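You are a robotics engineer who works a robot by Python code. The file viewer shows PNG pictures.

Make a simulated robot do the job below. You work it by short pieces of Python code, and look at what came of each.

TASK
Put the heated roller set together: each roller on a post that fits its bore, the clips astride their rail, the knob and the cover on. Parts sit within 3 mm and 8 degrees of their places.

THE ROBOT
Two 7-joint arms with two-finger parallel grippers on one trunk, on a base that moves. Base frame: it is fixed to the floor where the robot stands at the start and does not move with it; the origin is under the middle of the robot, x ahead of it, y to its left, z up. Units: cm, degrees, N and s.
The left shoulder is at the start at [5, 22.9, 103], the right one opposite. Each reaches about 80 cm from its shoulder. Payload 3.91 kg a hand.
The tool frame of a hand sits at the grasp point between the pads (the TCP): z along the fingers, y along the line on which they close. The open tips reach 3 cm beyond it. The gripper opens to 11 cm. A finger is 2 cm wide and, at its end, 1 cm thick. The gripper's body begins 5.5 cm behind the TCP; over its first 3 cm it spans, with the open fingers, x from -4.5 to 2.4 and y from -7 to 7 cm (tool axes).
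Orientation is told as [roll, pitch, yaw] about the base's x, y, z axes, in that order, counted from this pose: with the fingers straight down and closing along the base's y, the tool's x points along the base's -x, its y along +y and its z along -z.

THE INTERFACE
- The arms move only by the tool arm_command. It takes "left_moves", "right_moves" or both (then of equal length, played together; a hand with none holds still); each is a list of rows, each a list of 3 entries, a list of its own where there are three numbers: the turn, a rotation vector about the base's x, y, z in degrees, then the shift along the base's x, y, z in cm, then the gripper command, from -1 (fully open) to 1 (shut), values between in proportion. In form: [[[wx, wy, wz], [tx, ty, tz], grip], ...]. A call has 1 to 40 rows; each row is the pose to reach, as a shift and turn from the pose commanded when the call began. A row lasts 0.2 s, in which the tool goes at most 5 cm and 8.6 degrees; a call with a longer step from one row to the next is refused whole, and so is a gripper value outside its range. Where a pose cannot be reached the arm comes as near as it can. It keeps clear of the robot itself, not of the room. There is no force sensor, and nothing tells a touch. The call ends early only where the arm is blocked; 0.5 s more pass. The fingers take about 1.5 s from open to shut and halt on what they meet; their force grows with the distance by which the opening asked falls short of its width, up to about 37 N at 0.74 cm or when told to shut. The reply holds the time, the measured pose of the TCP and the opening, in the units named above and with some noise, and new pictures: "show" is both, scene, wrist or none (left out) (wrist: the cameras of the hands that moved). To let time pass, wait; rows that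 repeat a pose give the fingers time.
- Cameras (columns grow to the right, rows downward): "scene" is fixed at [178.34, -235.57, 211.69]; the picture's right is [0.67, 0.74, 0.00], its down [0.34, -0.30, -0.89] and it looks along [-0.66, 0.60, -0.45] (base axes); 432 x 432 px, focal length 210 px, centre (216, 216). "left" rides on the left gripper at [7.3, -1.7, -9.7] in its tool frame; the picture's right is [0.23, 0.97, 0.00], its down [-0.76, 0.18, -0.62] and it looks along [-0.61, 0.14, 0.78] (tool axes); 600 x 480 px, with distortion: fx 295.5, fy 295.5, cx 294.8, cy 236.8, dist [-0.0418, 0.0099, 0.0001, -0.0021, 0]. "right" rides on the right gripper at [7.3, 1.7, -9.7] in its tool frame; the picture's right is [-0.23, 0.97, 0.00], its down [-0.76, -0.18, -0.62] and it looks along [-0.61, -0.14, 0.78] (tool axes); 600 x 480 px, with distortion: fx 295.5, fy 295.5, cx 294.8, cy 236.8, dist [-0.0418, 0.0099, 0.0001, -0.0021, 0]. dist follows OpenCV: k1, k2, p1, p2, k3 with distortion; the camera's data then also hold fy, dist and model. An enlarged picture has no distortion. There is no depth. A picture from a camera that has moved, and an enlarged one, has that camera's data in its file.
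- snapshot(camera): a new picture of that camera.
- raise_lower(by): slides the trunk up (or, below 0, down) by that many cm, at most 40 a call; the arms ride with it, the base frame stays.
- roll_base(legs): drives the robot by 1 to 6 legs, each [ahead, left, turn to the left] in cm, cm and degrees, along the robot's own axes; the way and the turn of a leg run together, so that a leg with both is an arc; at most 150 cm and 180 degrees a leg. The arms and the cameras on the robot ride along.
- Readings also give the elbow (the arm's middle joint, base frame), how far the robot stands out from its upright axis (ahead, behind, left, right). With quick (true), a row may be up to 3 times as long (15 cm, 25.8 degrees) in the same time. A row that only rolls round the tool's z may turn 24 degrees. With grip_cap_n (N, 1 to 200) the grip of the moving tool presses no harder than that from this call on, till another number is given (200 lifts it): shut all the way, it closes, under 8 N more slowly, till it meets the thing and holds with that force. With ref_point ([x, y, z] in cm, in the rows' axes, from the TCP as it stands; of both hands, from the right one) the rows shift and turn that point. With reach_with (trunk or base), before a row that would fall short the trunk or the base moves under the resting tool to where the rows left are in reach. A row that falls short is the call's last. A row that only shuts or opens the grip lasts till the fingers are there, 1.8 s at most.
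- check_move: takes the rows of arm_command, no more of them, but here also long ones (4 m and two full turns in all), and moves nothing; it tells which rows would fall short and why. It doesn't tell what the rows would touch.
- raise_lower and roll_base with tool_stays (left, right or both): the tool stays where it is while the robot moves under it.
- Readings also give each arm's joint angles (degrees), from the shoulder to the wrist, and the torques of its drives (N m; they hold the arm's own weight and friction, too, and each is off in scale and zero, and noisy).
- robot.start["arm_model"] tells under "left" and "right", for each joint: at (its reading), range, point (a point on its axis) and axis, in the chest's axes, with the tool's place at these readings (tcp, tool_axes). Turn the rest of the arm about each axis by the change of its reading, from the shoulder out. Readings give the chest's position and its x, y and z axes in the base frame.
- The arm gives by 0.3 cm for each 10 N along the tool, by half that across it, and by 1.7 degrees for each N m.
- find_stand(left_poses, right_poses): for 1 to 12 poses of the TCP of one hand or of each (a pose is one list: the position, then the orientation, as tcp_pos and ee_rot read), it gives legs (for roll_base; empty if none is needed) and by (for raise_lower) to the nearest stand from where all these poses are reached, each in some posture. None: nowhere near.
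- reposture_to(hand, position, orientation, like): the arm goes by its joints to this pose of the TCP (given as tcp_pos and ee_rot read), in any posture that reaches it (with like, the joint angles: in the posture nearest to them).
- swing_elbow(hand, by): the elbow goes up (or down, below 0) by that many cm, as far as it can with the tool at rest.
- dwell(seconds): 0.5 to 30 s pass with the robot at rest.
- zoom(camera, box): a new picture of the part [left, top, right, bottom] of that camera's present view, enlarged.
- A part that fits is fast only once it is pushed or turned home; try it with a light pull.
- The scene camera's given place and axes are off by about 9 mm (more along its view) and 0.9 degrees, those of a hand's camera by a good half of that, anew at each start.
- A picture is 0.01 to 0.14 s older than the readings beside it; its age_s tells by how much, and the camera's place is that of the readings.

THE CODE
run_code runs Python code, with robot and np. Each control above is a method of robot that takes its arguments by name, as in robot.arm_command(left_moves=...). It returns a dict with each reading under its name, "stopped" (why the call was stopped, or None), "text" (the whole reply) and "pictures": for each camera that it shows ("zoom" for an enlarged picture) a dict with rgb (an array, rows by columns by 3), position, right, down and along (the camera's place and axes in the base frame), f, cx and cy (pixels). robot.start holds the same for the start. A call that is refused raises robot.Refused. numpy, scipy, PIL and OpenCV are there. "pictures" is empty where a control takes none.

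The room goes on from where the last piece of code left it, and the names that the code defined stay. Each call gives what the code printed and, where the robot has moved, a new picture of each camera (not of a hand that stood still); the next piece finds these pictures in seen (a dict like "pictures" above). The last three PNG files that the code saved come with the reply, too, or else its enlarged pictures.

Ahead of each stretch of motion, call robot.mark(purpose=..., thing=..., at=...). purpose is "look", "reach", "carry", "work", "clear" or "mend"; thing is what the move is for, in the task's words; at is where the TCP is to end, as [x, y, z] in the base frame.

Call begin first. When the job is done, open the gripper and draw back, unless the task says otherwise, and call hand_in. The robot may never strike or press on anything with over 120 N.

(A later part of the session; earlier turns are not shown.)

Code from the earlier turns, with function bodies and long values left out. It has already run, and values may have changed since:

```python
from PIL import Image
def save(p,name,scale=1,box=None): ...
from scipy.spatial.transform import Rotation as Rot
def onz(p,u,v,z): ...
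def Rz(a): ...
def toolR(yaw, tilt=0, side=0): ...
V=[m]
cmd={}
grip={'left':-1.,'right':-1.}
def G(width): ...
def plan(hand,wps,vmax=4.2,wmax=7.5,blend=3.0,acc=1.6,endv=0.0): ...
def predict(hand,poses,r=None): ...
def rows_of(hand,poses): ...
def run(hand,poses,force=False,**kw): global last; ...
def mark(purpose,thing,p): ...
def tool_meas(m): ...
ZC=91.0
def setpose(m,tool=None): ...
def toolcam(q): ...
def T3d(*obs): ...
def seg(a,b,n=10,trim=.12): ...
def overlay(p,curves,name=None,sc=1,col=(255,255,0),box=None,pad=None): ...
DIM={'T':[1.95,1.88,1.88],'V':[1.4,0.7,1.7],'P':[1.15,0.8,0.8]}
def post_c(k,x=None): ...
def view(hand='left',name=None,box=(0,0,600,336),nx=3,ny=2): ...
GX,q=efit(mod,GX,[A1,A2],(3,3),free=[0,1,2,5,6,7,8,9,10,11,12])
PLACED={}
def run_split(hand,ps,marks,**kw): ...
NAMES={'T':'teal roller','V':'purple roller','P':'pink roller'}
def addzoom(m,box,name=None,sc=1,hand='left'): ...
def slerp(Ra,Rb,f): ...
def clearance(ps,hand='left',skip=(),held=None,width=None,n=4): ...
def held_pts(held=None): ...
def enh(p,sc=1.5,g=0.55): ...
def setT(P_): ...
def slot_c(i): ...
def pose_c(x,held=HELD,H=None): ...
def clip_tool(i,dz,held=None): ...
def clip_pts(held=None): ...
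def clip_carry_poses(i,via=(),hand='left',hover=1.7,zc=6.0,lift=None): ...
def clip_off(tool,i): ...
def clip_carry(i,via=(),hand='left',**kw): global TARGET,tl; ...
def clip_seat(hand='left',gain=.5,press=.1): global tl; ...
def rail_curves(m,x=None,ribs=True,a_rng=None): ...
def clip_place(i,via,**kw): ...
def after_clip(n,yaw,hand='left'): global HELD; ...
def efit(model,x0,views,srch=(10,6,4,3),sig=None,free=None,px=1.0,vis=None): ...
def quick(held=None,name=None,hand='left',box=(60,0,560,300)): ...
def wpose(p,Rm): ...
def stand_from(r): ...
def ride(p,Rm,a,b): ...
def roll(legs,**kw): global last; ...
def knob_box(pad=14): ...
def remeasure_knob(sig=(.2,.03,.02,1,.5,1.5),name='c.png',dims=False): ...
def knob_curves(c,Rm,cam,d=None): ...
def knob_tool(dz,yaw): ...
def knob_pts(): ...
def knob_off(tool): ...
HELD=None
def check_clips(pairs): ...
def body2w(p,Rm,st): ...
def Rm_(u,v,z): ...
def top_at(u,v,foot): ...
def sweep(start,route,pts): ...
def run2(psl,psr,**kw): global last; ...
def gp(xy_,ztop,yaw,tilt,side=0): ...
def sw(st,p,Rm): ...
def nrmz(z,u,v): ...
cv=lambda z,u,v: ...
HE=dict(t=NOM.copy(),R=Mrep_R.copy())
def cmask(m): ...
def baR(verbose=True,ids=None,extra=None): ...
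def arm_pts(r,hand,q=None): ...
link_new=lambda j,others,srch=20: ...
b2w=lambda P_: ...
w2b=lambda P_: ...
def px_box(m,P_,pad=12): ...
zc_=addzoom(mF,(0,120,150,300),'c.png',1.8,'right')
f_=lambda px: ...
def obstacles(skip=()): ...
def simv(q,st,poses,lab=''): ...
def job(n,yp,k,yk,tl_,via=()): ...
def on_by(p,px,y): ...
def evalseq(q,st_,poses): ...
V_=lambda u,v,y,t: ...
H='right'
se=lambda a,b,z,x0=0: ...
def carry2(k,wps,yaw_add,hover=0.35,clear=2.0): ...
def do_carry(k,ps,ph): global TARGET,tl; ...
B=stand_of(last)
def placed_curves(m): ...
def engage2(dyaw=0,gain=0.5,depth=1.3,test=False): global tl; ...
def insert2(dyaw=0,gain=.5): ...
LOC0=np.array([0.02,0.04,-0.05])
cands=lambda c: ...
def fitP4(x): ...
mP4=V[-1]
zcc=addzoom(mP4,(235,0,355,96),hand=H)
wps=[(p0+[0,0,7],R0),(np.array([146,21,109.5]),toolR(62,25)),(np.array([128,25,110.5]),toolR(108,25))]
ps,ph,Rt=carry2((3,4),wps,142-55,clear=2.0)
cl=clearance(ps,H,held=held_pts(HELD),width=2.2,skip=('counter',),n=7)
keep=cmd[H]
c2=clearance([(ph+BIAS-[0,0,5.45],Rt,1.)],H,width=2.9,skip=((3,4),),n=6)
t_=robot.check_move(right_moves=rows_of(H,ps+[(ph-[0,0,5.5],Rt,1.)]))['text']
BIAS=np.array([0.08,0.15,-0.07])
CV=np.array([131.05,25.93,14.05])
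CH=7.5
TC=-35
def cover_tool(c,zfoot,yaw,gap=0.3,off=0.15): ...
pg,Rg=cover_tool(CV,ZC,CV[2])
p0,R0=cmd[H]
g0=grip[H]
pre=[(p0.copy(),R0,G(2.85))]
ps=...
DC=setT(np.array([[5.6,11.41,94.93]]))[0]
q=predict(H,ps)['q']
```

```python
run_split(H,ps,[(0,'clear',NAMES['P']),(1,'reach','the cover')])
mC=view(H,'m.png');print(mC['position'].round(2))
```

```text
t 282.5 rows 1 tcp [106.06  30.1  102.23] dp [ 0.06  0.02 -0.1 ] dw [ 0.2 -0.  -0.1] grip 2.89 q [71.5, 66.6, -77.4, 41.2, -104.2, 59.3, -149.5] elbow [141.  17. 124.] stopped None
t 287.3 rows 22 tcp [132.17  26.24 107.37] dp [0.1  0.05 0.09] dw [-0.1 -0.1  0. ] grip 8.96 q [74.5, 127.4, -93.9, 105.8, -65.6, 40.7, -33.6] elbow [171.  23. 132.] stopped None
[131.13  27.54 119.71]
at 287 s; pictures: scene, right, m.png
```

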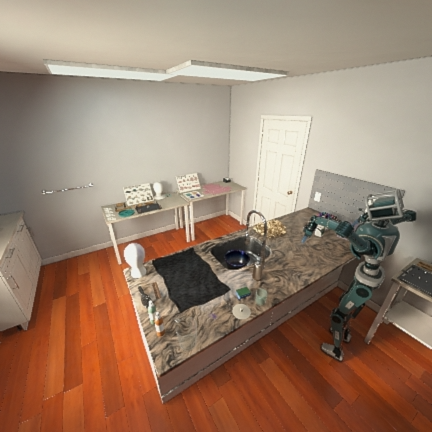

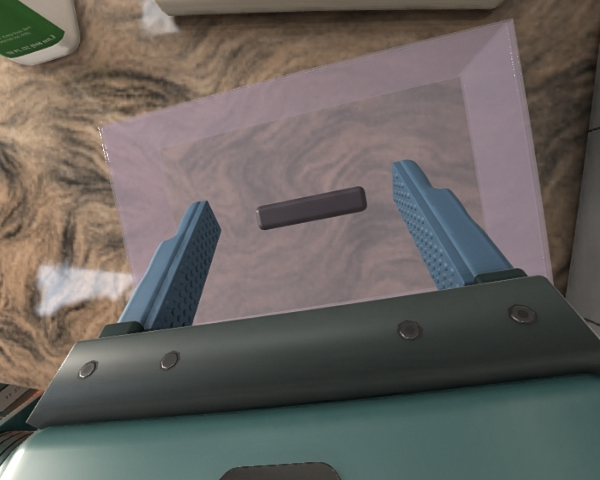

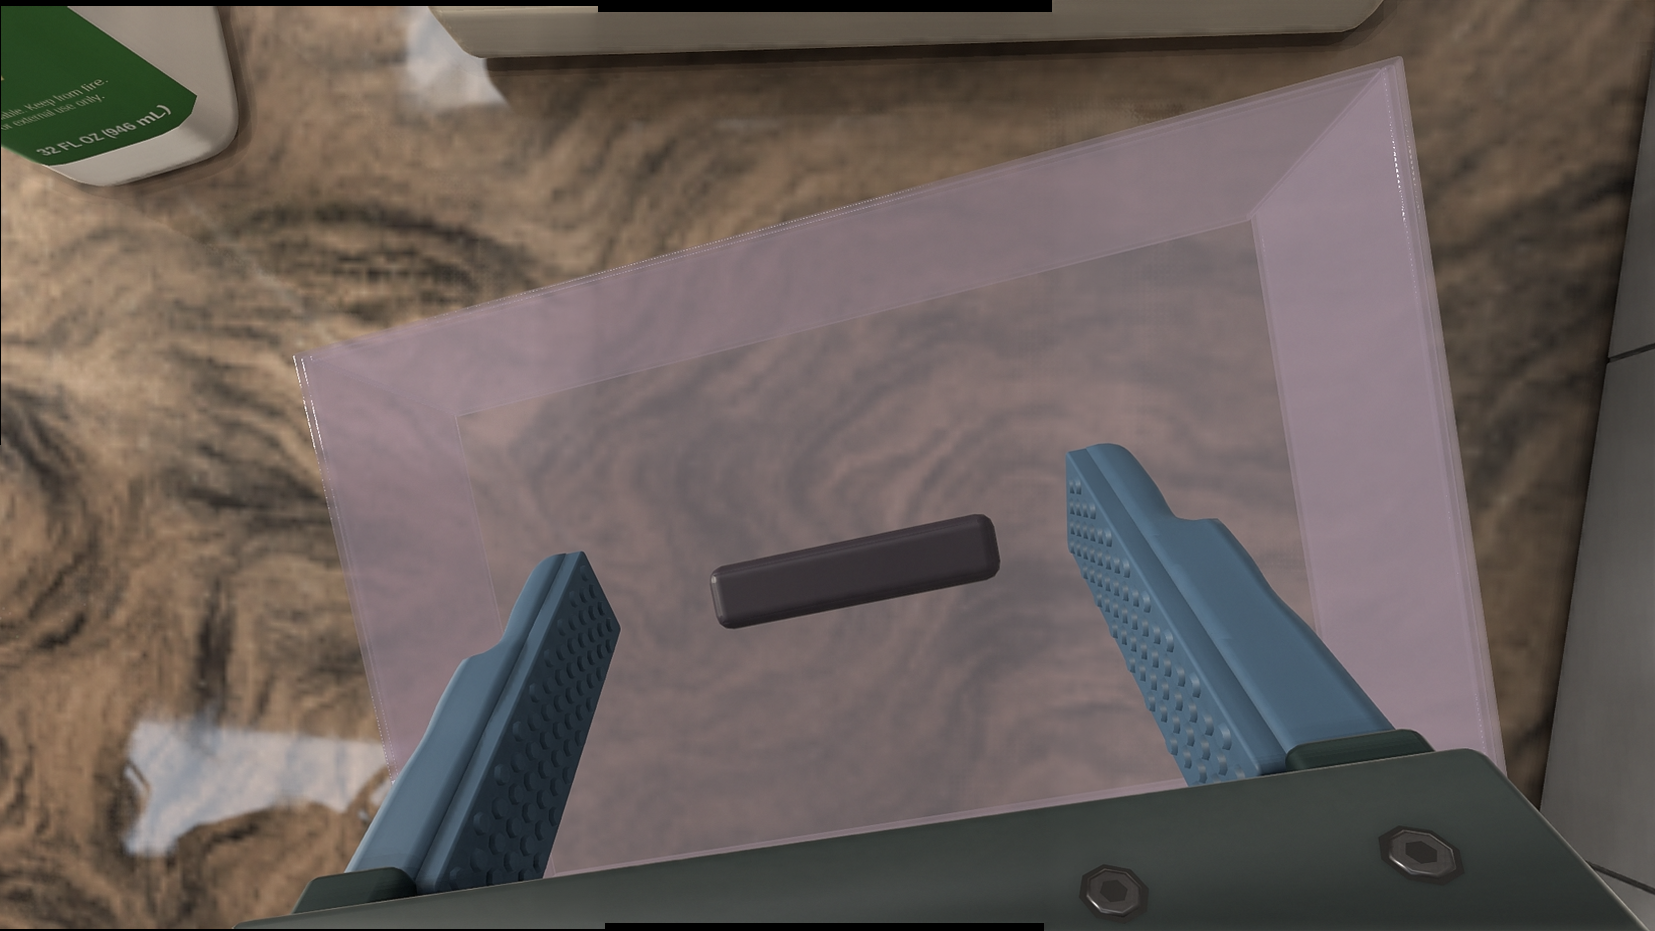

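```python
def cover_curves(c,Rm,d,parts=('foot','top')):
    """c: middle of the foot plane; d: inner half sizes a,b, wall, height"""
    a,b,t,h=d[:4];L=lambda p,q_,n:seg(c+Rm@np.array(p,float),c+Rm@np.array(q_,float),n,.03);cs=[]
    if 'foot' in parts: cs+=[L((-a,-b,0),(-a,b,0),50),L((-a,-b,0),(a,-b,0),34),L((-a,b,0),(a,b,0),34),L((a,-b,0),(a,b,0),50)]
    if 'top' in parts: A_,B_=a+t,b+t;cs+=[L((-A_,-B_,h),(-A_,B_,h),50),L((-A_,-B_,h),(A_,-B_,h),34),L((-A_,B_,h),(A_,B_,h),34)]
    return cs
def vis_hand(Pw,m,margin=0.235):
    p,Rm=m['tool'];Pt=(Pw-p)@Rm;cam=HE['t'];t=np.linspace(0.1,0.985,120)[None,:,None];S_=cam+(Pt[:,None]-cam)*t
    ay=np.abs(S_[...,1]);th=np.where(S_[...,2]>0.5,1.25,2.0);w=m['width']
    occ=(np.abs(S_[...,0])<1.15)&(ay>w/2-.15)&(ay<w/2+th)&(S_[...,2]<3.15)&(S_[...,2]>-6)
    n=(Pt-cam)@HE['R'];return ~occ.any(1)&(n[:,1]/n[:,2]<margin-0.135*n[:,0]/n[:,2])
print([onz(mC,*px,ZC)[:2].round(2) for px in[(455,416),(1251,218),(556,873),(1183,779)]],[onz(mC,*px,ZC+7.5)[:2].round(2) for px in[(292,355),(1403,56)]])
mod=lambda x,p:cover_curves(np.array([x[0],x[1],ZC]),Rz(x[2]),x[3:7])
x,q=efit(mod,[131.05,25.93,14.05,9.15,14.7,.25,7.5],[mC],(12,7,4,3),free=[0,1,2,3,4,6],vis=lambda P_,x,p:vis_hand(P_,mC,.25));print(x.round(3),q);CX=x
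overlay(mC,mod(x,mC),'m.png',col=(255,255,0))
zs=[addzoom(mC,bx,hand=H) for bx in[(440,5,540,85),(85,110,185,190),(240,170,380,245)]]
save(np.hstack([enh(z,1.3,.8)[:600] for z in zs[:2]]),'z.png');Image.fromarray(enh(zs[2],1.5,.7)).save('c.png');print([z['rgb'].shape for z in zs])
```

```text
[array([125.75,   9.74]), array([118.38,  37.99]), array([143.48,  14.39]), array([137.5 ,  37.69])] [array([125.61,   9.38]), array([118.1 ,  38.22])]
[10049.662  2606.965    14.584 10258.098    14.559     0.25      7.605] {'n': 185, 'med': 0.2, 'inl': 0.95, 'sd': [0.031, 0.117, 0.001, 0.003, 0.038, 0.019]}
[(479, 600, 3), (479, 600, 3), (479, 600, 3)]
at 287 s; pictures: m.png, z.png, c.png
```

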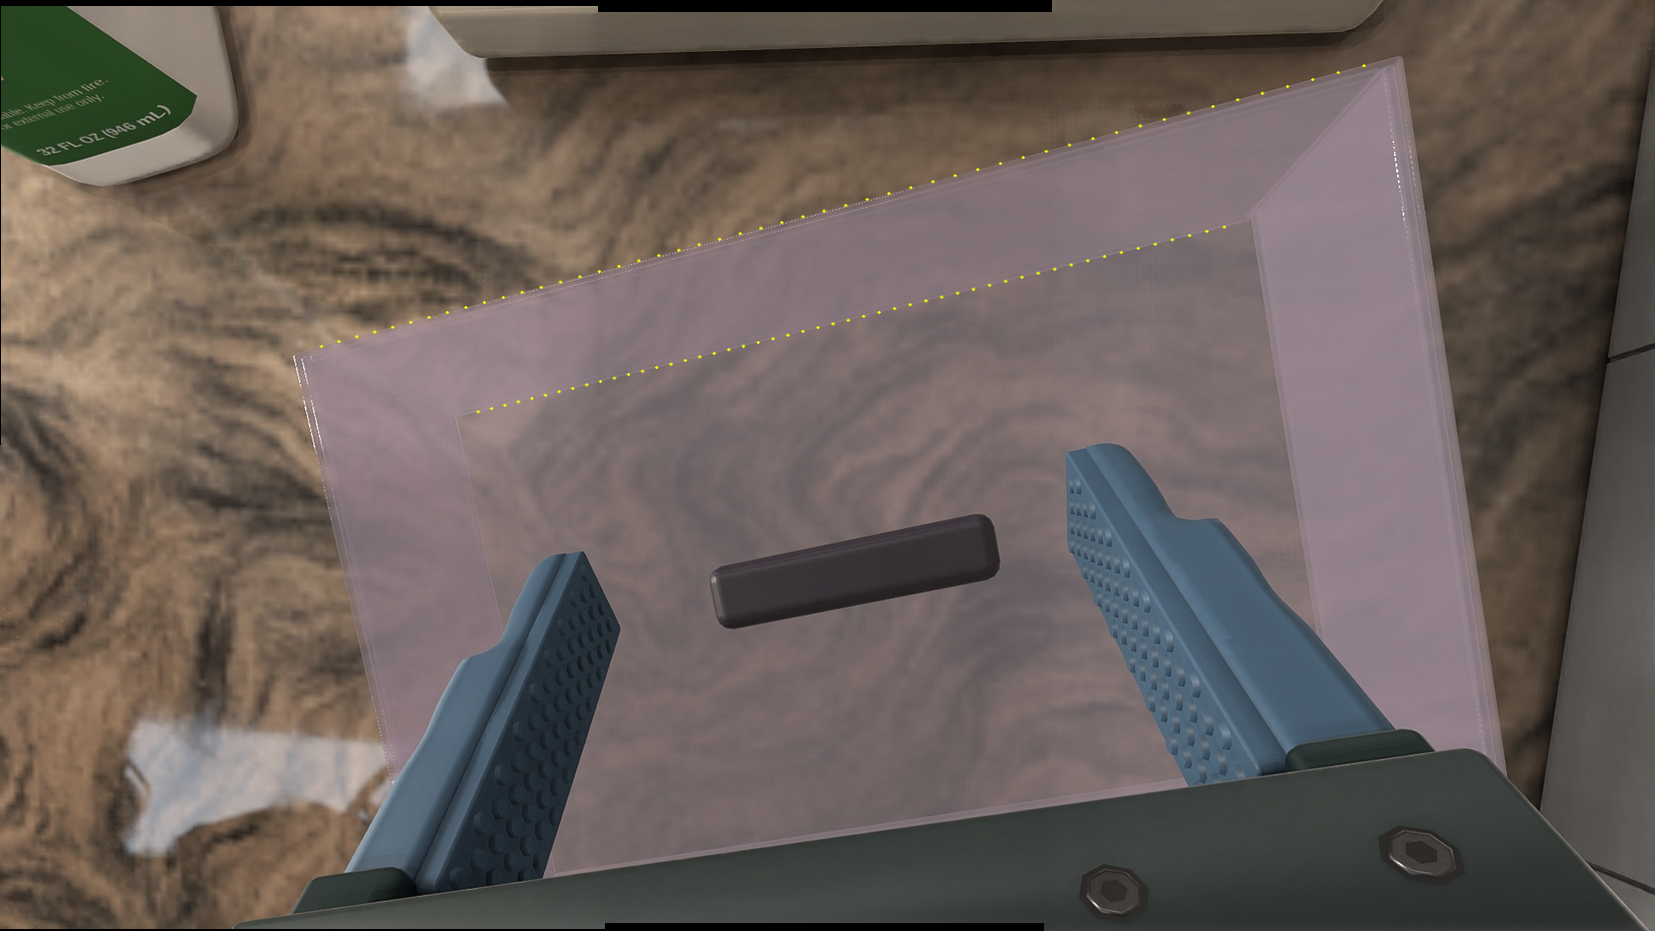

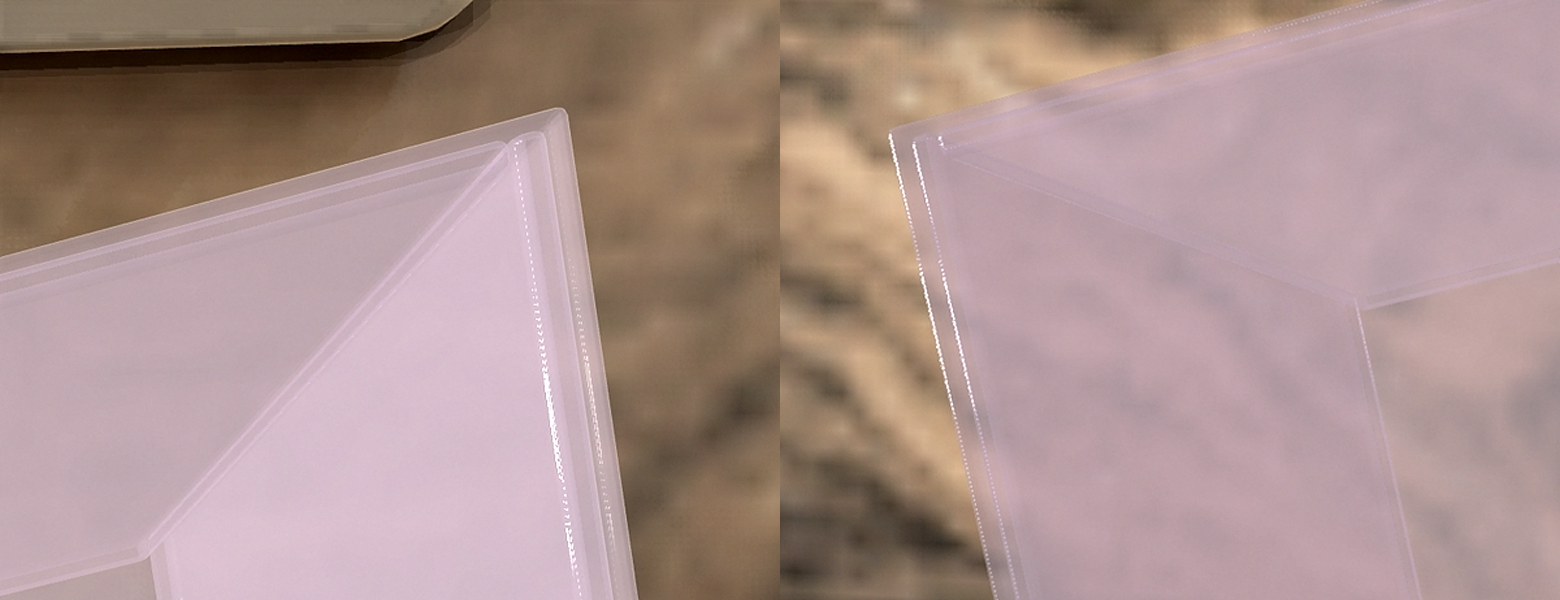

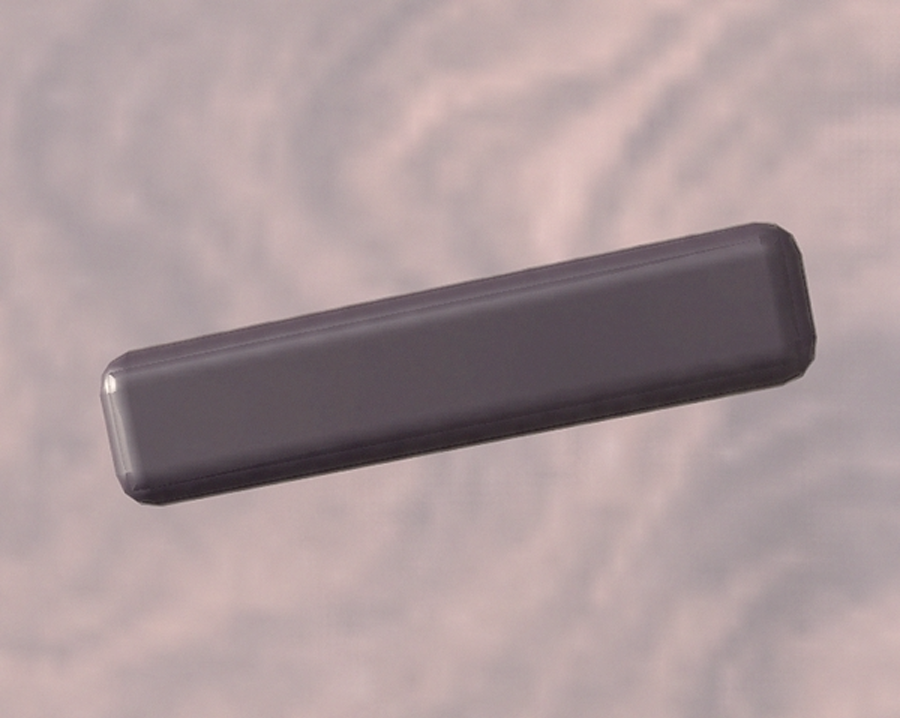

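```python
def vis_hand(Pw,m,margin=0.235):
    p,Rm=m['tool'];Pt=(Pw-p)@Rm;cam=HE['t'];t=np.linspace(0.1,0.985,120)[None,:,None];S_=cam+(Pt[:,None]-cam)*t
    ay=np.abs(S_[...,1]);th=np.where(S_[...,2]>0.5,1.25,2.0);w=m['width']
    occ=(np.abs(S_[...,0])<1.15)&(ay>w/2-.15)&(ay<w/2+th)&(S_[...,2]<3.15)&(S_[...,2]>-6)
    n=(Pt-cam)@HE['R'];return ~occ.any(1)&(n[:,1]/n[:,2]<BL[0]+BL[1]*n[:,0]/n[:,2]-0.005)
a_,b_=[nrmz(mC,*px) for px in[(546,877),(1190,787)]];sl=(b_[1]-a_[1])/(b_[0]-a_[0]);BL=(a_[1]-sl*a_[0],sl);print(BL)
zs+= [addzoom(mC,bx,hand=H) for bx in[(190,275,270,330),(360,255,440,310),(150,110,250,230),(430,70,520,230),(250,80,400,140)]]
x,q=efit(mod,[130.93,26.19,14.6,9.165,14.6,.25,7.55],[mC],(4,3,2),free=[0,1,2,3,4,6],sig=np.array([.3,.3,1,.2,.2,.1,.3]),vis=lambda P_,x,p:vis_hand(P_,mC));print(x.round(3),q)
x,q=efit(mod,x,zs[:2]+zs[3:],(5,3),free=[0,1,2,3,4,5,6],sig=np.array([.3,.3,1,.2,.2,.1,.3]),vis=lambda P_,x,p:vis_hand(P_,mC));print(x.round(3),q);CX=x
overlay(mC,mod(x,mC),'m.png',col=(255,255,0))
save(np.hstack([overlay(z,mod(x,z))[:400] for z in zs[3:5]]),'z.png',1.3)
# the bar: its top face from this view and from the first far view
fb=lambda px:((px[0]+.5)/1.5-.5,(px[1]+.5)/1.5-.5)
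for z in(100.3,100.7,101.1):
    P_=np.array([onz(zs[2],*fb(px),z) for px in[(106,435),(810,300),(450,284),(480,443)]]);print(z,np.linalg.norm(P_[0]-P_[1]).round(2),np.linalg.norm(P_[2]-P_[3]).round(2),((P_[0]+P_[1])/2).round(2),((P_[2]+P_[3])/2).round(2))
print(T3d((zs[2],*fb((115,430))),(zc_,*f_((250,603)))))
```

```text
(np.float64(0.25369403067217317), np.float64(-0.1397515527950311))
[130.962  26.167  14.563   9.147  14.578   0.25    7.576] {'n': 220, 'med': 0.21, 'inl': 0.93, 'sd': [0.005, 0.006, 0.029, 0.005, 0.008, 0.011]}
[130.956  26.169  14.559   9.145  14.583   0.312   7.471] {'n': 200, 'med': 0.11, 'inl': 0.94, 'sd': [0.004, 0.004, 0.019, 0.004, 0.006, 0.026, 0.042]}
100.3 7.33 1.65 [130.98  26.08 100.3 ] [130.91  26.24 100.3 ]
100.7 7.18 1.62 [130.98  26.11 100.7 ] [130.92  26.27 100.7 ]
101.1 7.03 1.58 [130.99  26.14 101.1 ] [130.92  26.29 101.1 ]
(array([131.7165594 ,  22.80789203, 101.16936941]), array([0.072, 0.072]))
at 287 s; pictures: m.png, z.png
```

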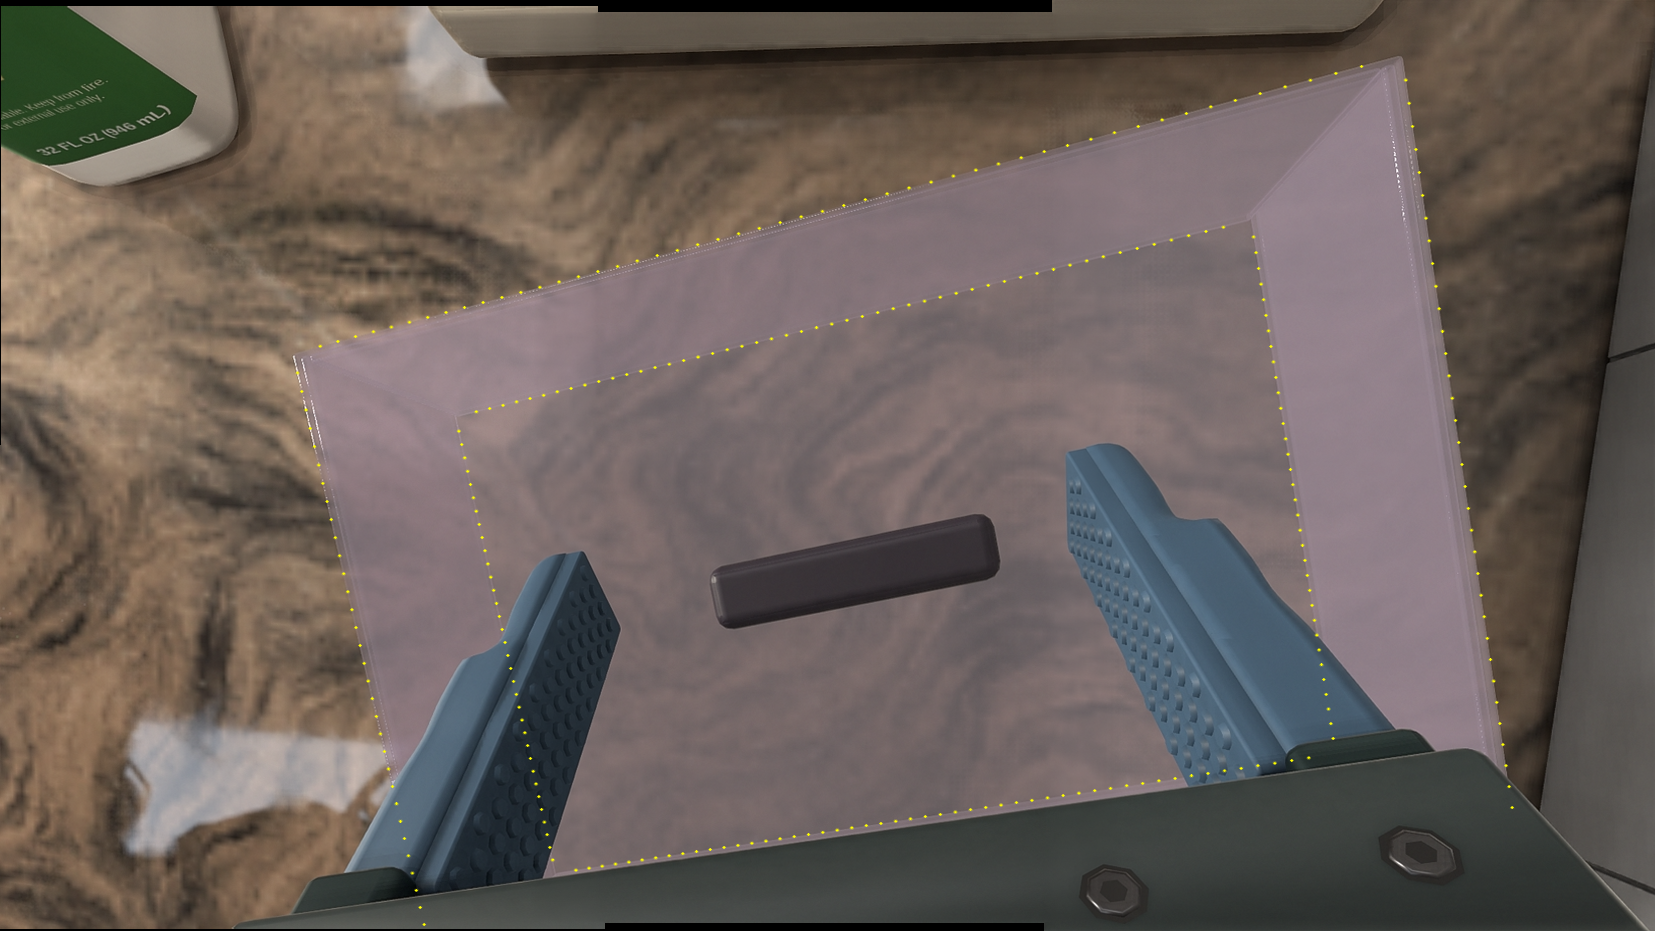

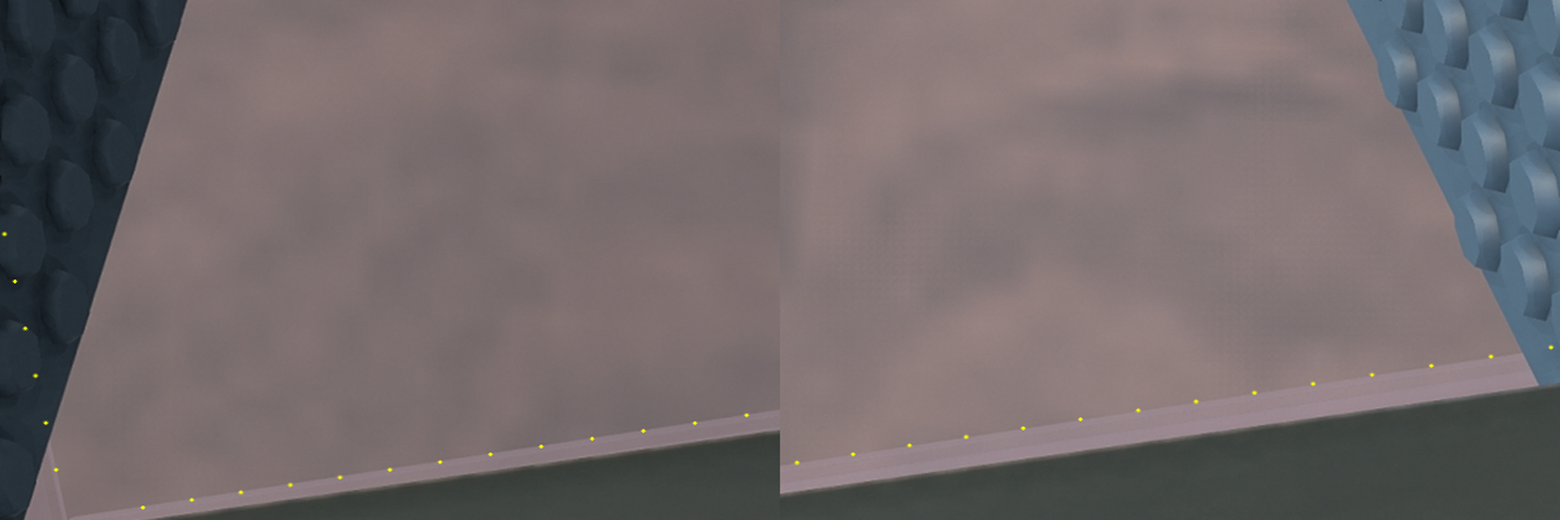

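```python
CV=CX[:3].copy();CD_=CX[3:7].copy();CH=7.52
pg,Rg=cover_tool(CV,ZC,CV[2],gap=0.35,off=0.25);e=mC['tool'][0]-cmd[H][0];print(e);pg=pg-e*.6
ps=plan(H,[(pg+[0,0,1.2],Rg,None,2.5),(pg,Rg,None,.6)],blend=1.0)+[(pg,Rg,1.0)]
mark('reach','the cover',pg);run(H,ps,grip_cap_n=26)
mG=view(H);p,Rm=mG['tool']
HC_=dict(c0=Rm.T@(np.array([CV[0],CV[1],ZC])-p),R0=Rm.T@Rz(CV[2]),x=np.zeros(6))
def cover_in_tool(x=None):
    x=HC_['x'] if x is None else x
    return HC_['c0']+HC_['R0']@x[:3],HC_['R0']@Rot.from_rotvec(np.radians(x[3:])).as_matrix()
def fit_cover(m,srch=(10,6,4,3),sig=(.3,.3,.3,1,1,1),name=None,parts=('foot','top')):
    t=toolcam(m);md=lambda x,q:cover_curves(*cover_in_tool(x),CD_,parts);tm=dict(tool=(np.zeros(3),np.eye(3)),width=m['width'])
    x,q=efit(md,HC_['x'],[t],srch,sig=np.array(sig),vis=lambda P_,x,p:vis_hand(P_,tm));print('cover in hand',x.round(3),q);HC_['x']=x
    if name: P_=np.vstack(md(x,t));overlay(t,[P_[vis_hand(P_,tm)]],name,col=(255,255,0))
fit_cover(mG,name='m.png')
```

```text
[0.13164393 0.12036536 0.05066379]
t 289.5 rows 6 tcp [132.12  26.42 102.37] dp [0.13 0.03 0.05] dw [-0.1 -0.1  0.1] grip 6.98 q [76.6, 123.8, -103.5, 102.9, -64.5, 33.8, -38.5] elbow [169.  24. 131.] stopped None
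cover in hand [ 0.056 -0.03   0.047  0.011 -0.021  0.009] {'n': 180, 'med': 0.26, 'inl': 0.92, 'sd': [0.005, 0.016, 0.006, 0.106, 0.058, 0.05]}
at 290 s; pictures: scene, right, m.png
```

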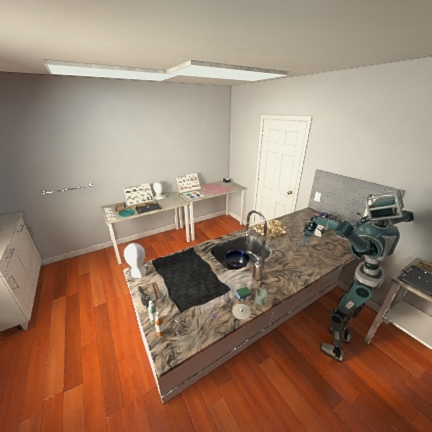

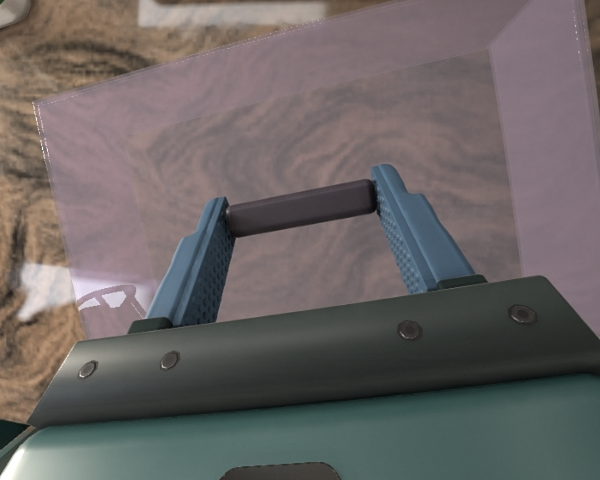

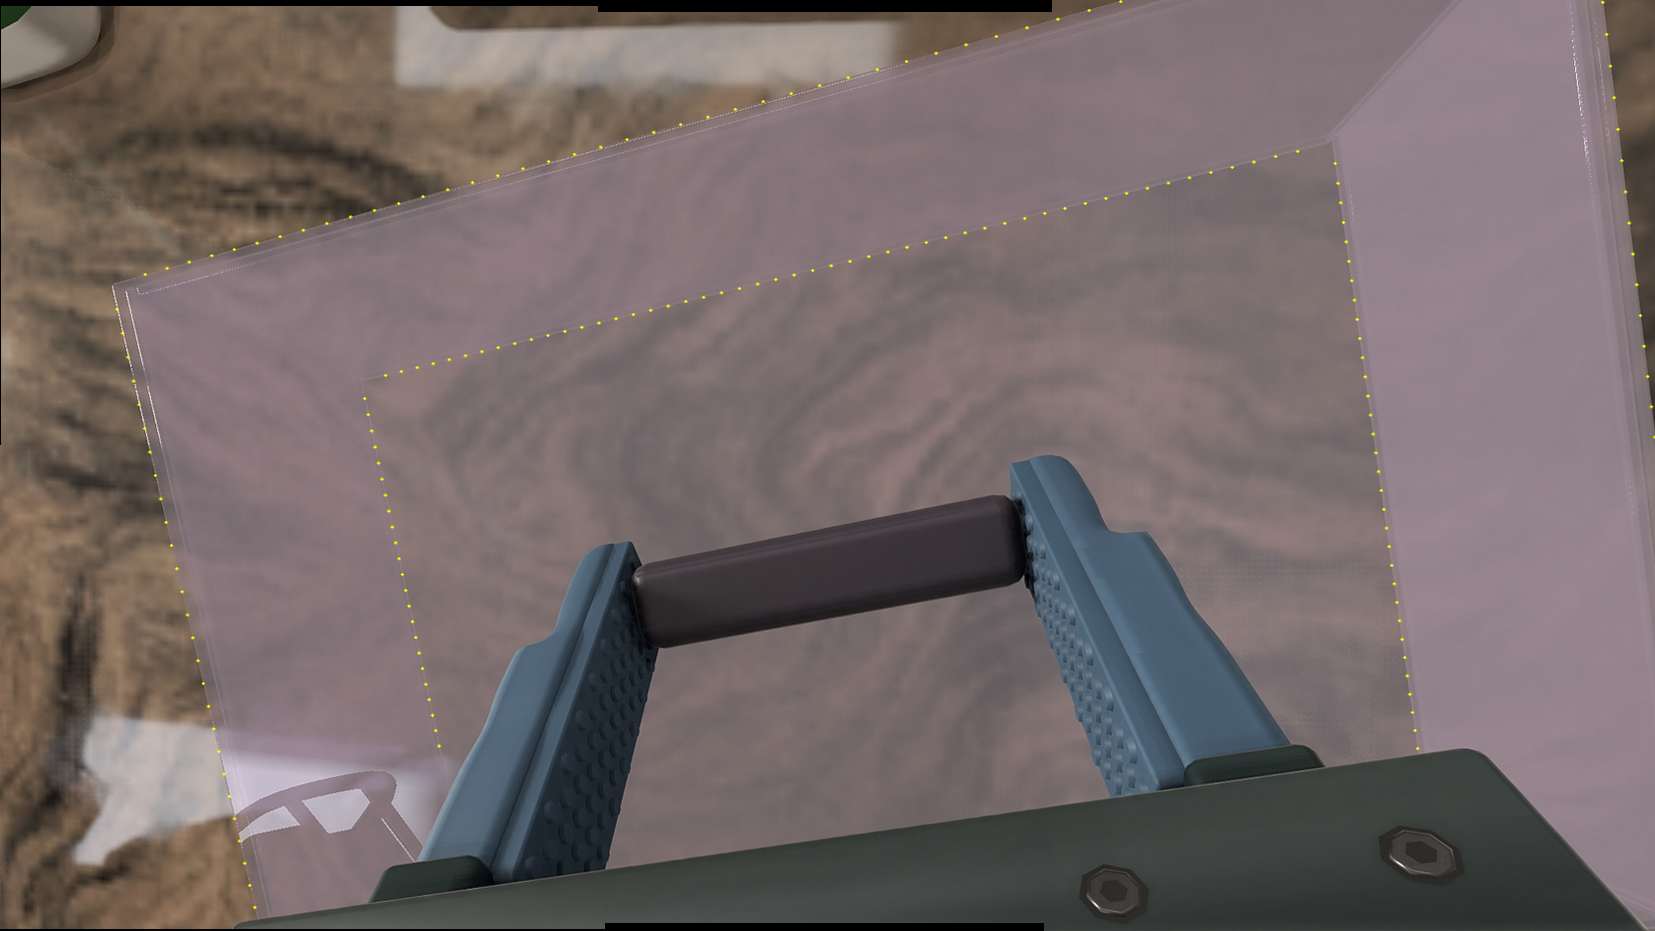

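```python
def cover_cmd(zfoot,e=None,c=None):
    cc,Rc=cover_in_tool();Rt=Rz(GX[2])@Rc.T;c=DC if c is None else c
    return np.array([c[0],c[1],zfoot])-Rt@cc-(BIAS if e is None else e),Rt
def cover_pts():
    cc,Rc=cover_in_tool();a,b=CD_[0],CD_[1];P_=[]
    for t in(0,.3):
        for z in(0,3,7): P_+=[seg([-a-t,-b-t,z],[a+t,-b-t,z],30,0),seg([-a-t,b+t,z],[a+t,b+t,z],30,0),seg([-a-t,-b-t,z],[-a-t,b+t,z],45,0),seg([a+t,-b-t,z],[a+t,b+t,z],45,0)]
    return np.vstack(P_)@Rc.T+cc
p0,R0=cmd[H];ph,Rt=cover_cmd(103.0)
ps=plan(H,[(p0+[0,0,2],R0,None,1.2),(p0+[0,0,9],R0,None,2.6),(np.array([124,26,ph[2]+1.2]),slerp(R0,Rt,.45),None,3),(ph+[3,0,1.0],Rt,None,3),(ph,Rt,None,1.0)],vmax=3,blend=3,acc=1.0)
cl=clearance(ps,H,held=cover_pts(),width=7,skip=('cover','handle','counter'),n=6);print(len(ps),predict(H,ps),cl)
t_=robot.check_move(right_moves=rows_of(H,ps+[cover_cmd(94.8)+(1.,)]))['text'];print(t_)
assert cl[0][0][0]>1.2 and 'every row' in t_
mark('carry','the cover',cover_cmd(94.93)[0]);run(H,ps)
mH=view(H);fit_cover(mH,srch=(14,8,4,3),name='m.png')
```

```text
19 {'err': np.float64(0.0), 'elbow_v': np.float64(24.4), 'elbow_z': np.float64(124.8), 'margin': array([ 94.,  19.,  45.,  38.,  60.,  48., 135.]), 'q': array([  74.3,   65.1,  -52.3,   41.9, -103.8,   66.3,  -14.2]), 'n': 19} [((1.88, 17), ('held', (1, 1))), ((1.89, 17), ('held', (1, 4))), ((2.02, 16), ('held', (1, 3))), ((2.12, 16), ('held', (1, 2))), ((2.13, 18), ('held', (3, 3))), ((2.34, 18), ('held', (2, 1)))]
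every row is in reach
t 293.9 rows 19 tcp [101.07  25.2  113.71] dp [ 0.1   0.01 -0.18] dw [-0.  -0.3  0.2] grip 6.97 q [74.7, 65.2, -54.5, 41.3, -102.2, 65.5, -14.6] elbow [141.  17. 125.] stopped None
cover in hand [ 0.067 -0.07   0.043  0.288 -0.006  0.051] {'n': 156, 'med': 0.2, 'inl': 0.95, 'sd': [0.007, 0.015, 0.006, 0.101, 0.07, 0.05]}
at 294 s; pictures: scene, right, m.png
```

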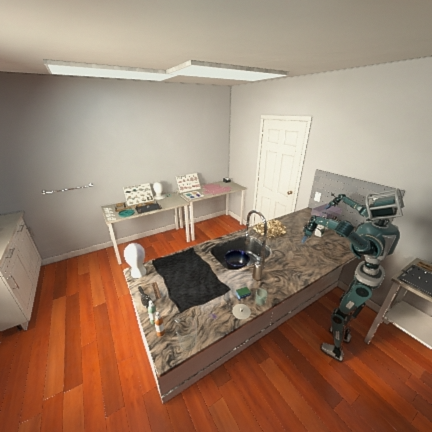

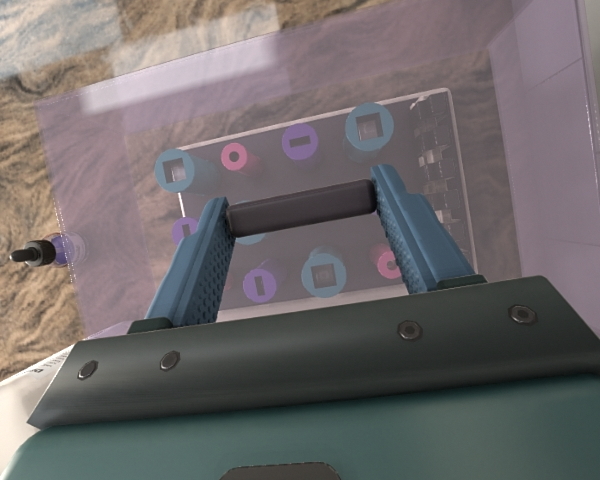

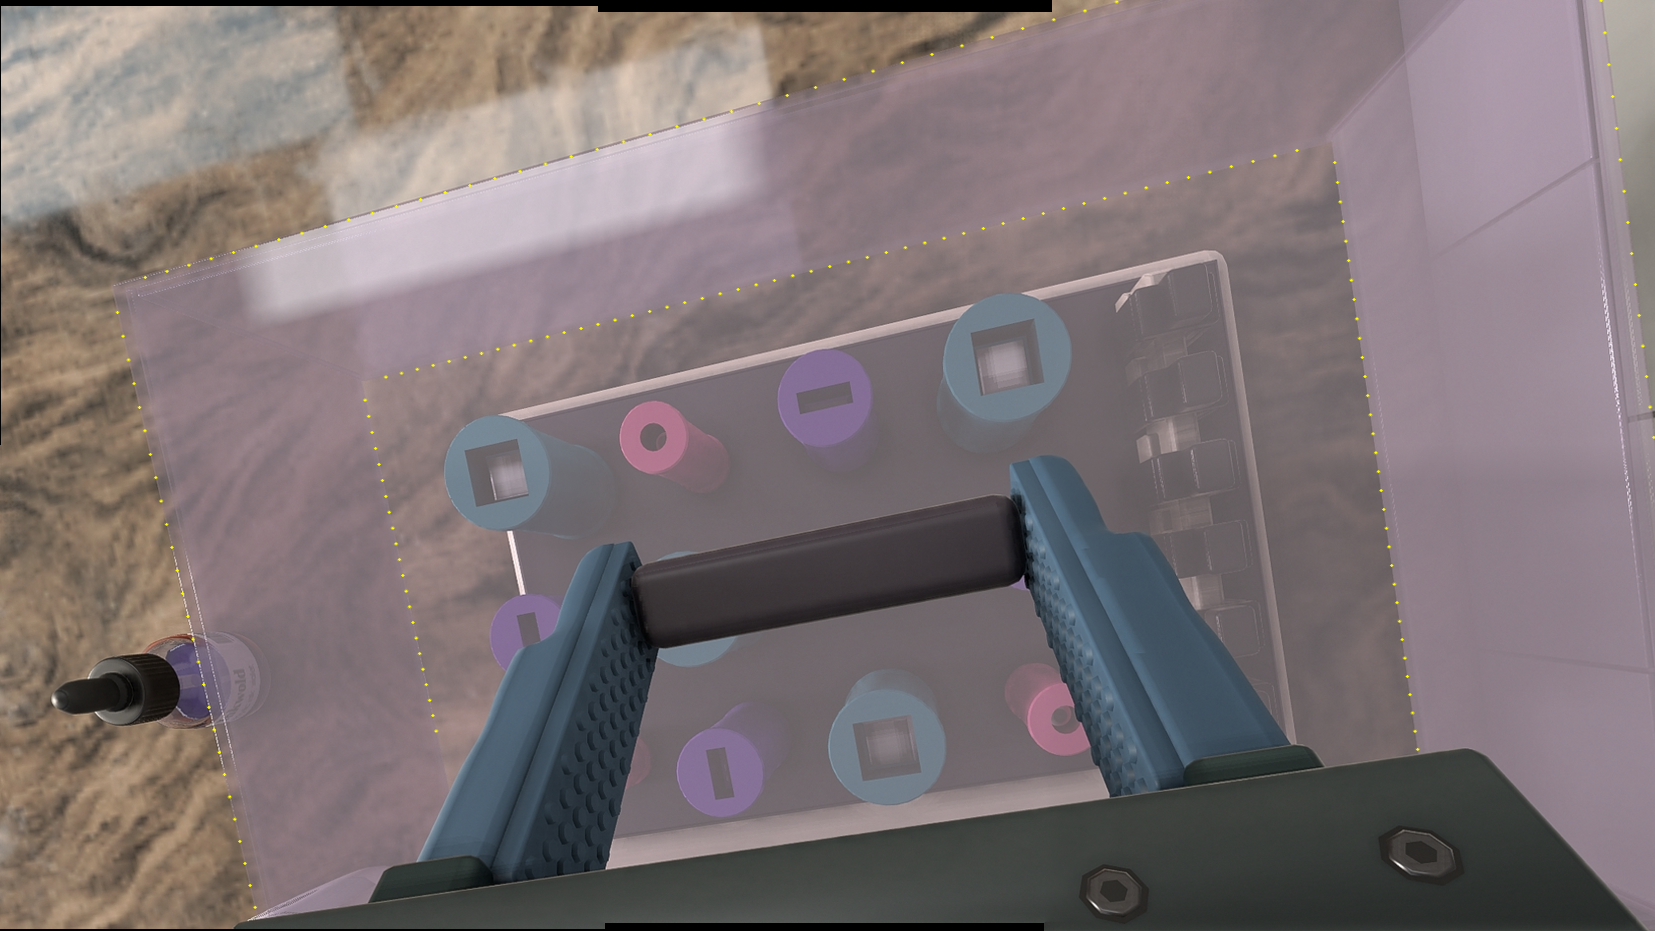

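```python
DK=np.array([5.6,11.41,9.02,14.55])
def deck_top(x,z=None):
    z=GX[5]-.25 if z is None else z;a,b=x[2],x[3];L=lambda p,q_,n:setT(seg([x[0]+p[0],x[1]+p[1],z],[x[0]+q_[0],x[1]+q_[1],z],n,.03))
    return [L((-a,-b),(-a,b),60),L((-a,-b),(a,-b),40),L((-a,b),(a,b),40),L((a,-b),(a,b),60)]
def vis_set(Pw,m,tool=None):
    tool=tool or m['tool'];p,Rm=tool;cam=p+Rm@HE['t'];v=vis_hand(Pw,dict(tool=tool,width=m['width']))
    t=np.linspace(.3,.99,140)[None,:,None];S_=cam+(Pw[:,None]-cam)*t
    for k,kind in PLACED.items():
        c=post_c(k);own=np.hypot(Pw[:,0]-c[0],Pw[:,1]-c[1])<2
        v&=~(((np.hypot(S_[...,0]-c[0],S_[...,1]-c[1])<DIM[kind][0]+.15)&(S_[...,2]<101.8)).any(1)&~own)
    v&=~((np.abs(S_[...,0]-99.85)<8.4)&(np.abs(S_[...,1]-36.8)<1.3)&(S_[...,2]<99.7)).any(1)
    cc,Rc=cover_in_tool();L=((S_-p)@Rm-cc)@Rc;v&=~((np.abs(L[...,0])<.95)&(np.abs(L[...,1])<3.7)&(L[...,2]>7.3)&(L[...,2]<9.9)).any(1)
    return v
def loc_set(m,free_deck=False,name=None,srch=(9,5,3,2),use_deck=True):
    p0,R0=tool_meas(m);p0=p0+LOC0;t=toolcam(m);pose=lambda x:(p0+x[:3],Rot.from_rotvec(np.radians(x[3:6])).as_matrix()@R0);pc=placed_curves(m)
    def md(x,q):
        p,Rm=pose(x);return [(c-p)@Rm for c in pc+(deck_top(x[6:]) if use_deck else [])]
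    vs=lambda Pt,x,q:vis_set(Pt@pose(x)[1].T+pose(x)[0],m,pose(x))
    x,q=efit(md,np.r_[np.zeros(6),DK],[t],srch,free=range(10) if free_deck else range(6),sig=np.array([.15,.15,.12,.1,.1,.15,.2,.2,.2,.2]),vis=vs);setpose(m,pose(x));print('loc',x.round(3),q)
    if name: Pt=np.vstack(md(x,t));overlay(t,[Pt[vs(Pt,x,t)]],name,col=(255,255,0))
    return pose(x),x
def cover_off(tool):
    cc,Rc=cover_in_tool();c=tool[0]+tool[1]@cc;Rw=tool[1]@Rc;d=setT(np.array([[DK[0],DK[1],94.93]]))[0]
    w=np.degrees(Rot.from_matrix(Rw@Rz(GX[2]).T).as_rotvec());print('cover-deck',(c-d).round(3),'turn',w.round(2),'tool-cmd',(tool[0]-cmd[H][0]).round(3));return c-d,w
tl,x=loc_set(mH,True,'m.png');cover_off(tl)
```

```text
loc [ 0.005  0.017  0.025 -0.251  0.032 -0.079  5.621 11.313  8.991 14.648] {'n': 338, 'med': 0.42, 'inl': 0.72, 'sd': [0.023, 0.021, 0.019, 0.091, 0.094, 0.032, 0.015, 0.144, 0.007, 0.144]}
cover-deck [ 0.138 -0.123  7.885] turn [ 0.04 -0.3   0.08] tool-cmd [ 0.146  0.112 -0.245]
at 294 s; pictures: m.png
```

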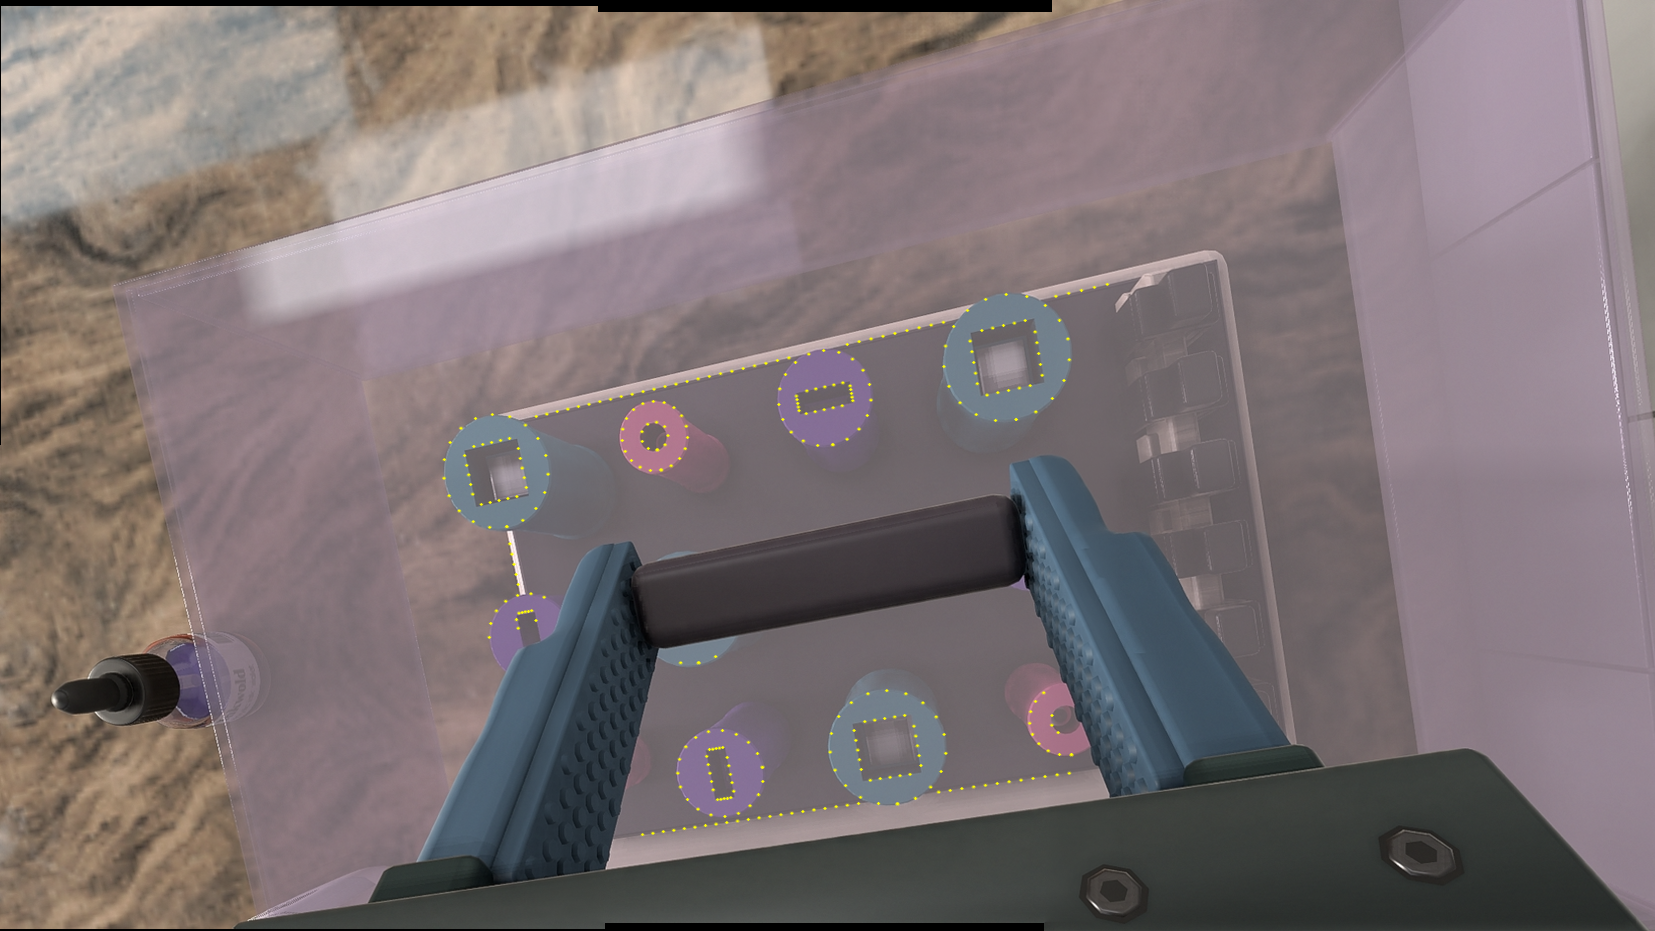

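```python
zA_=addzoom(mH,(155,165,235,229),hand=H);zB_=addzoom(mH,(400,80,490,152),hand=H);zC_=addzoom(mH,(420,200,500,275),hand=H);zD_=addzoom(mH,(200,260,290,325),hand=H)
def st_(z,cs):
    a=z['rgb'].astype(float);lo,hi=np.percentile(a,2),np.percentile(a,99.5);a=((a-lo)/(hi-lo)*255).clip(0,255).astype(np.uint8);q=dict(z);q['rgb']=a;return overlay(q,cs)[:479]
cs=deck_top(DK)
save(np.vstack([np.hstack([st_(zA_,cs),st_(zB_,cs)]),np.hstack([st_(zD_,cs),st_(zC_,cs)])]),'z.png',1.3)
```

```text
at 294 s; pictures: z.png
```

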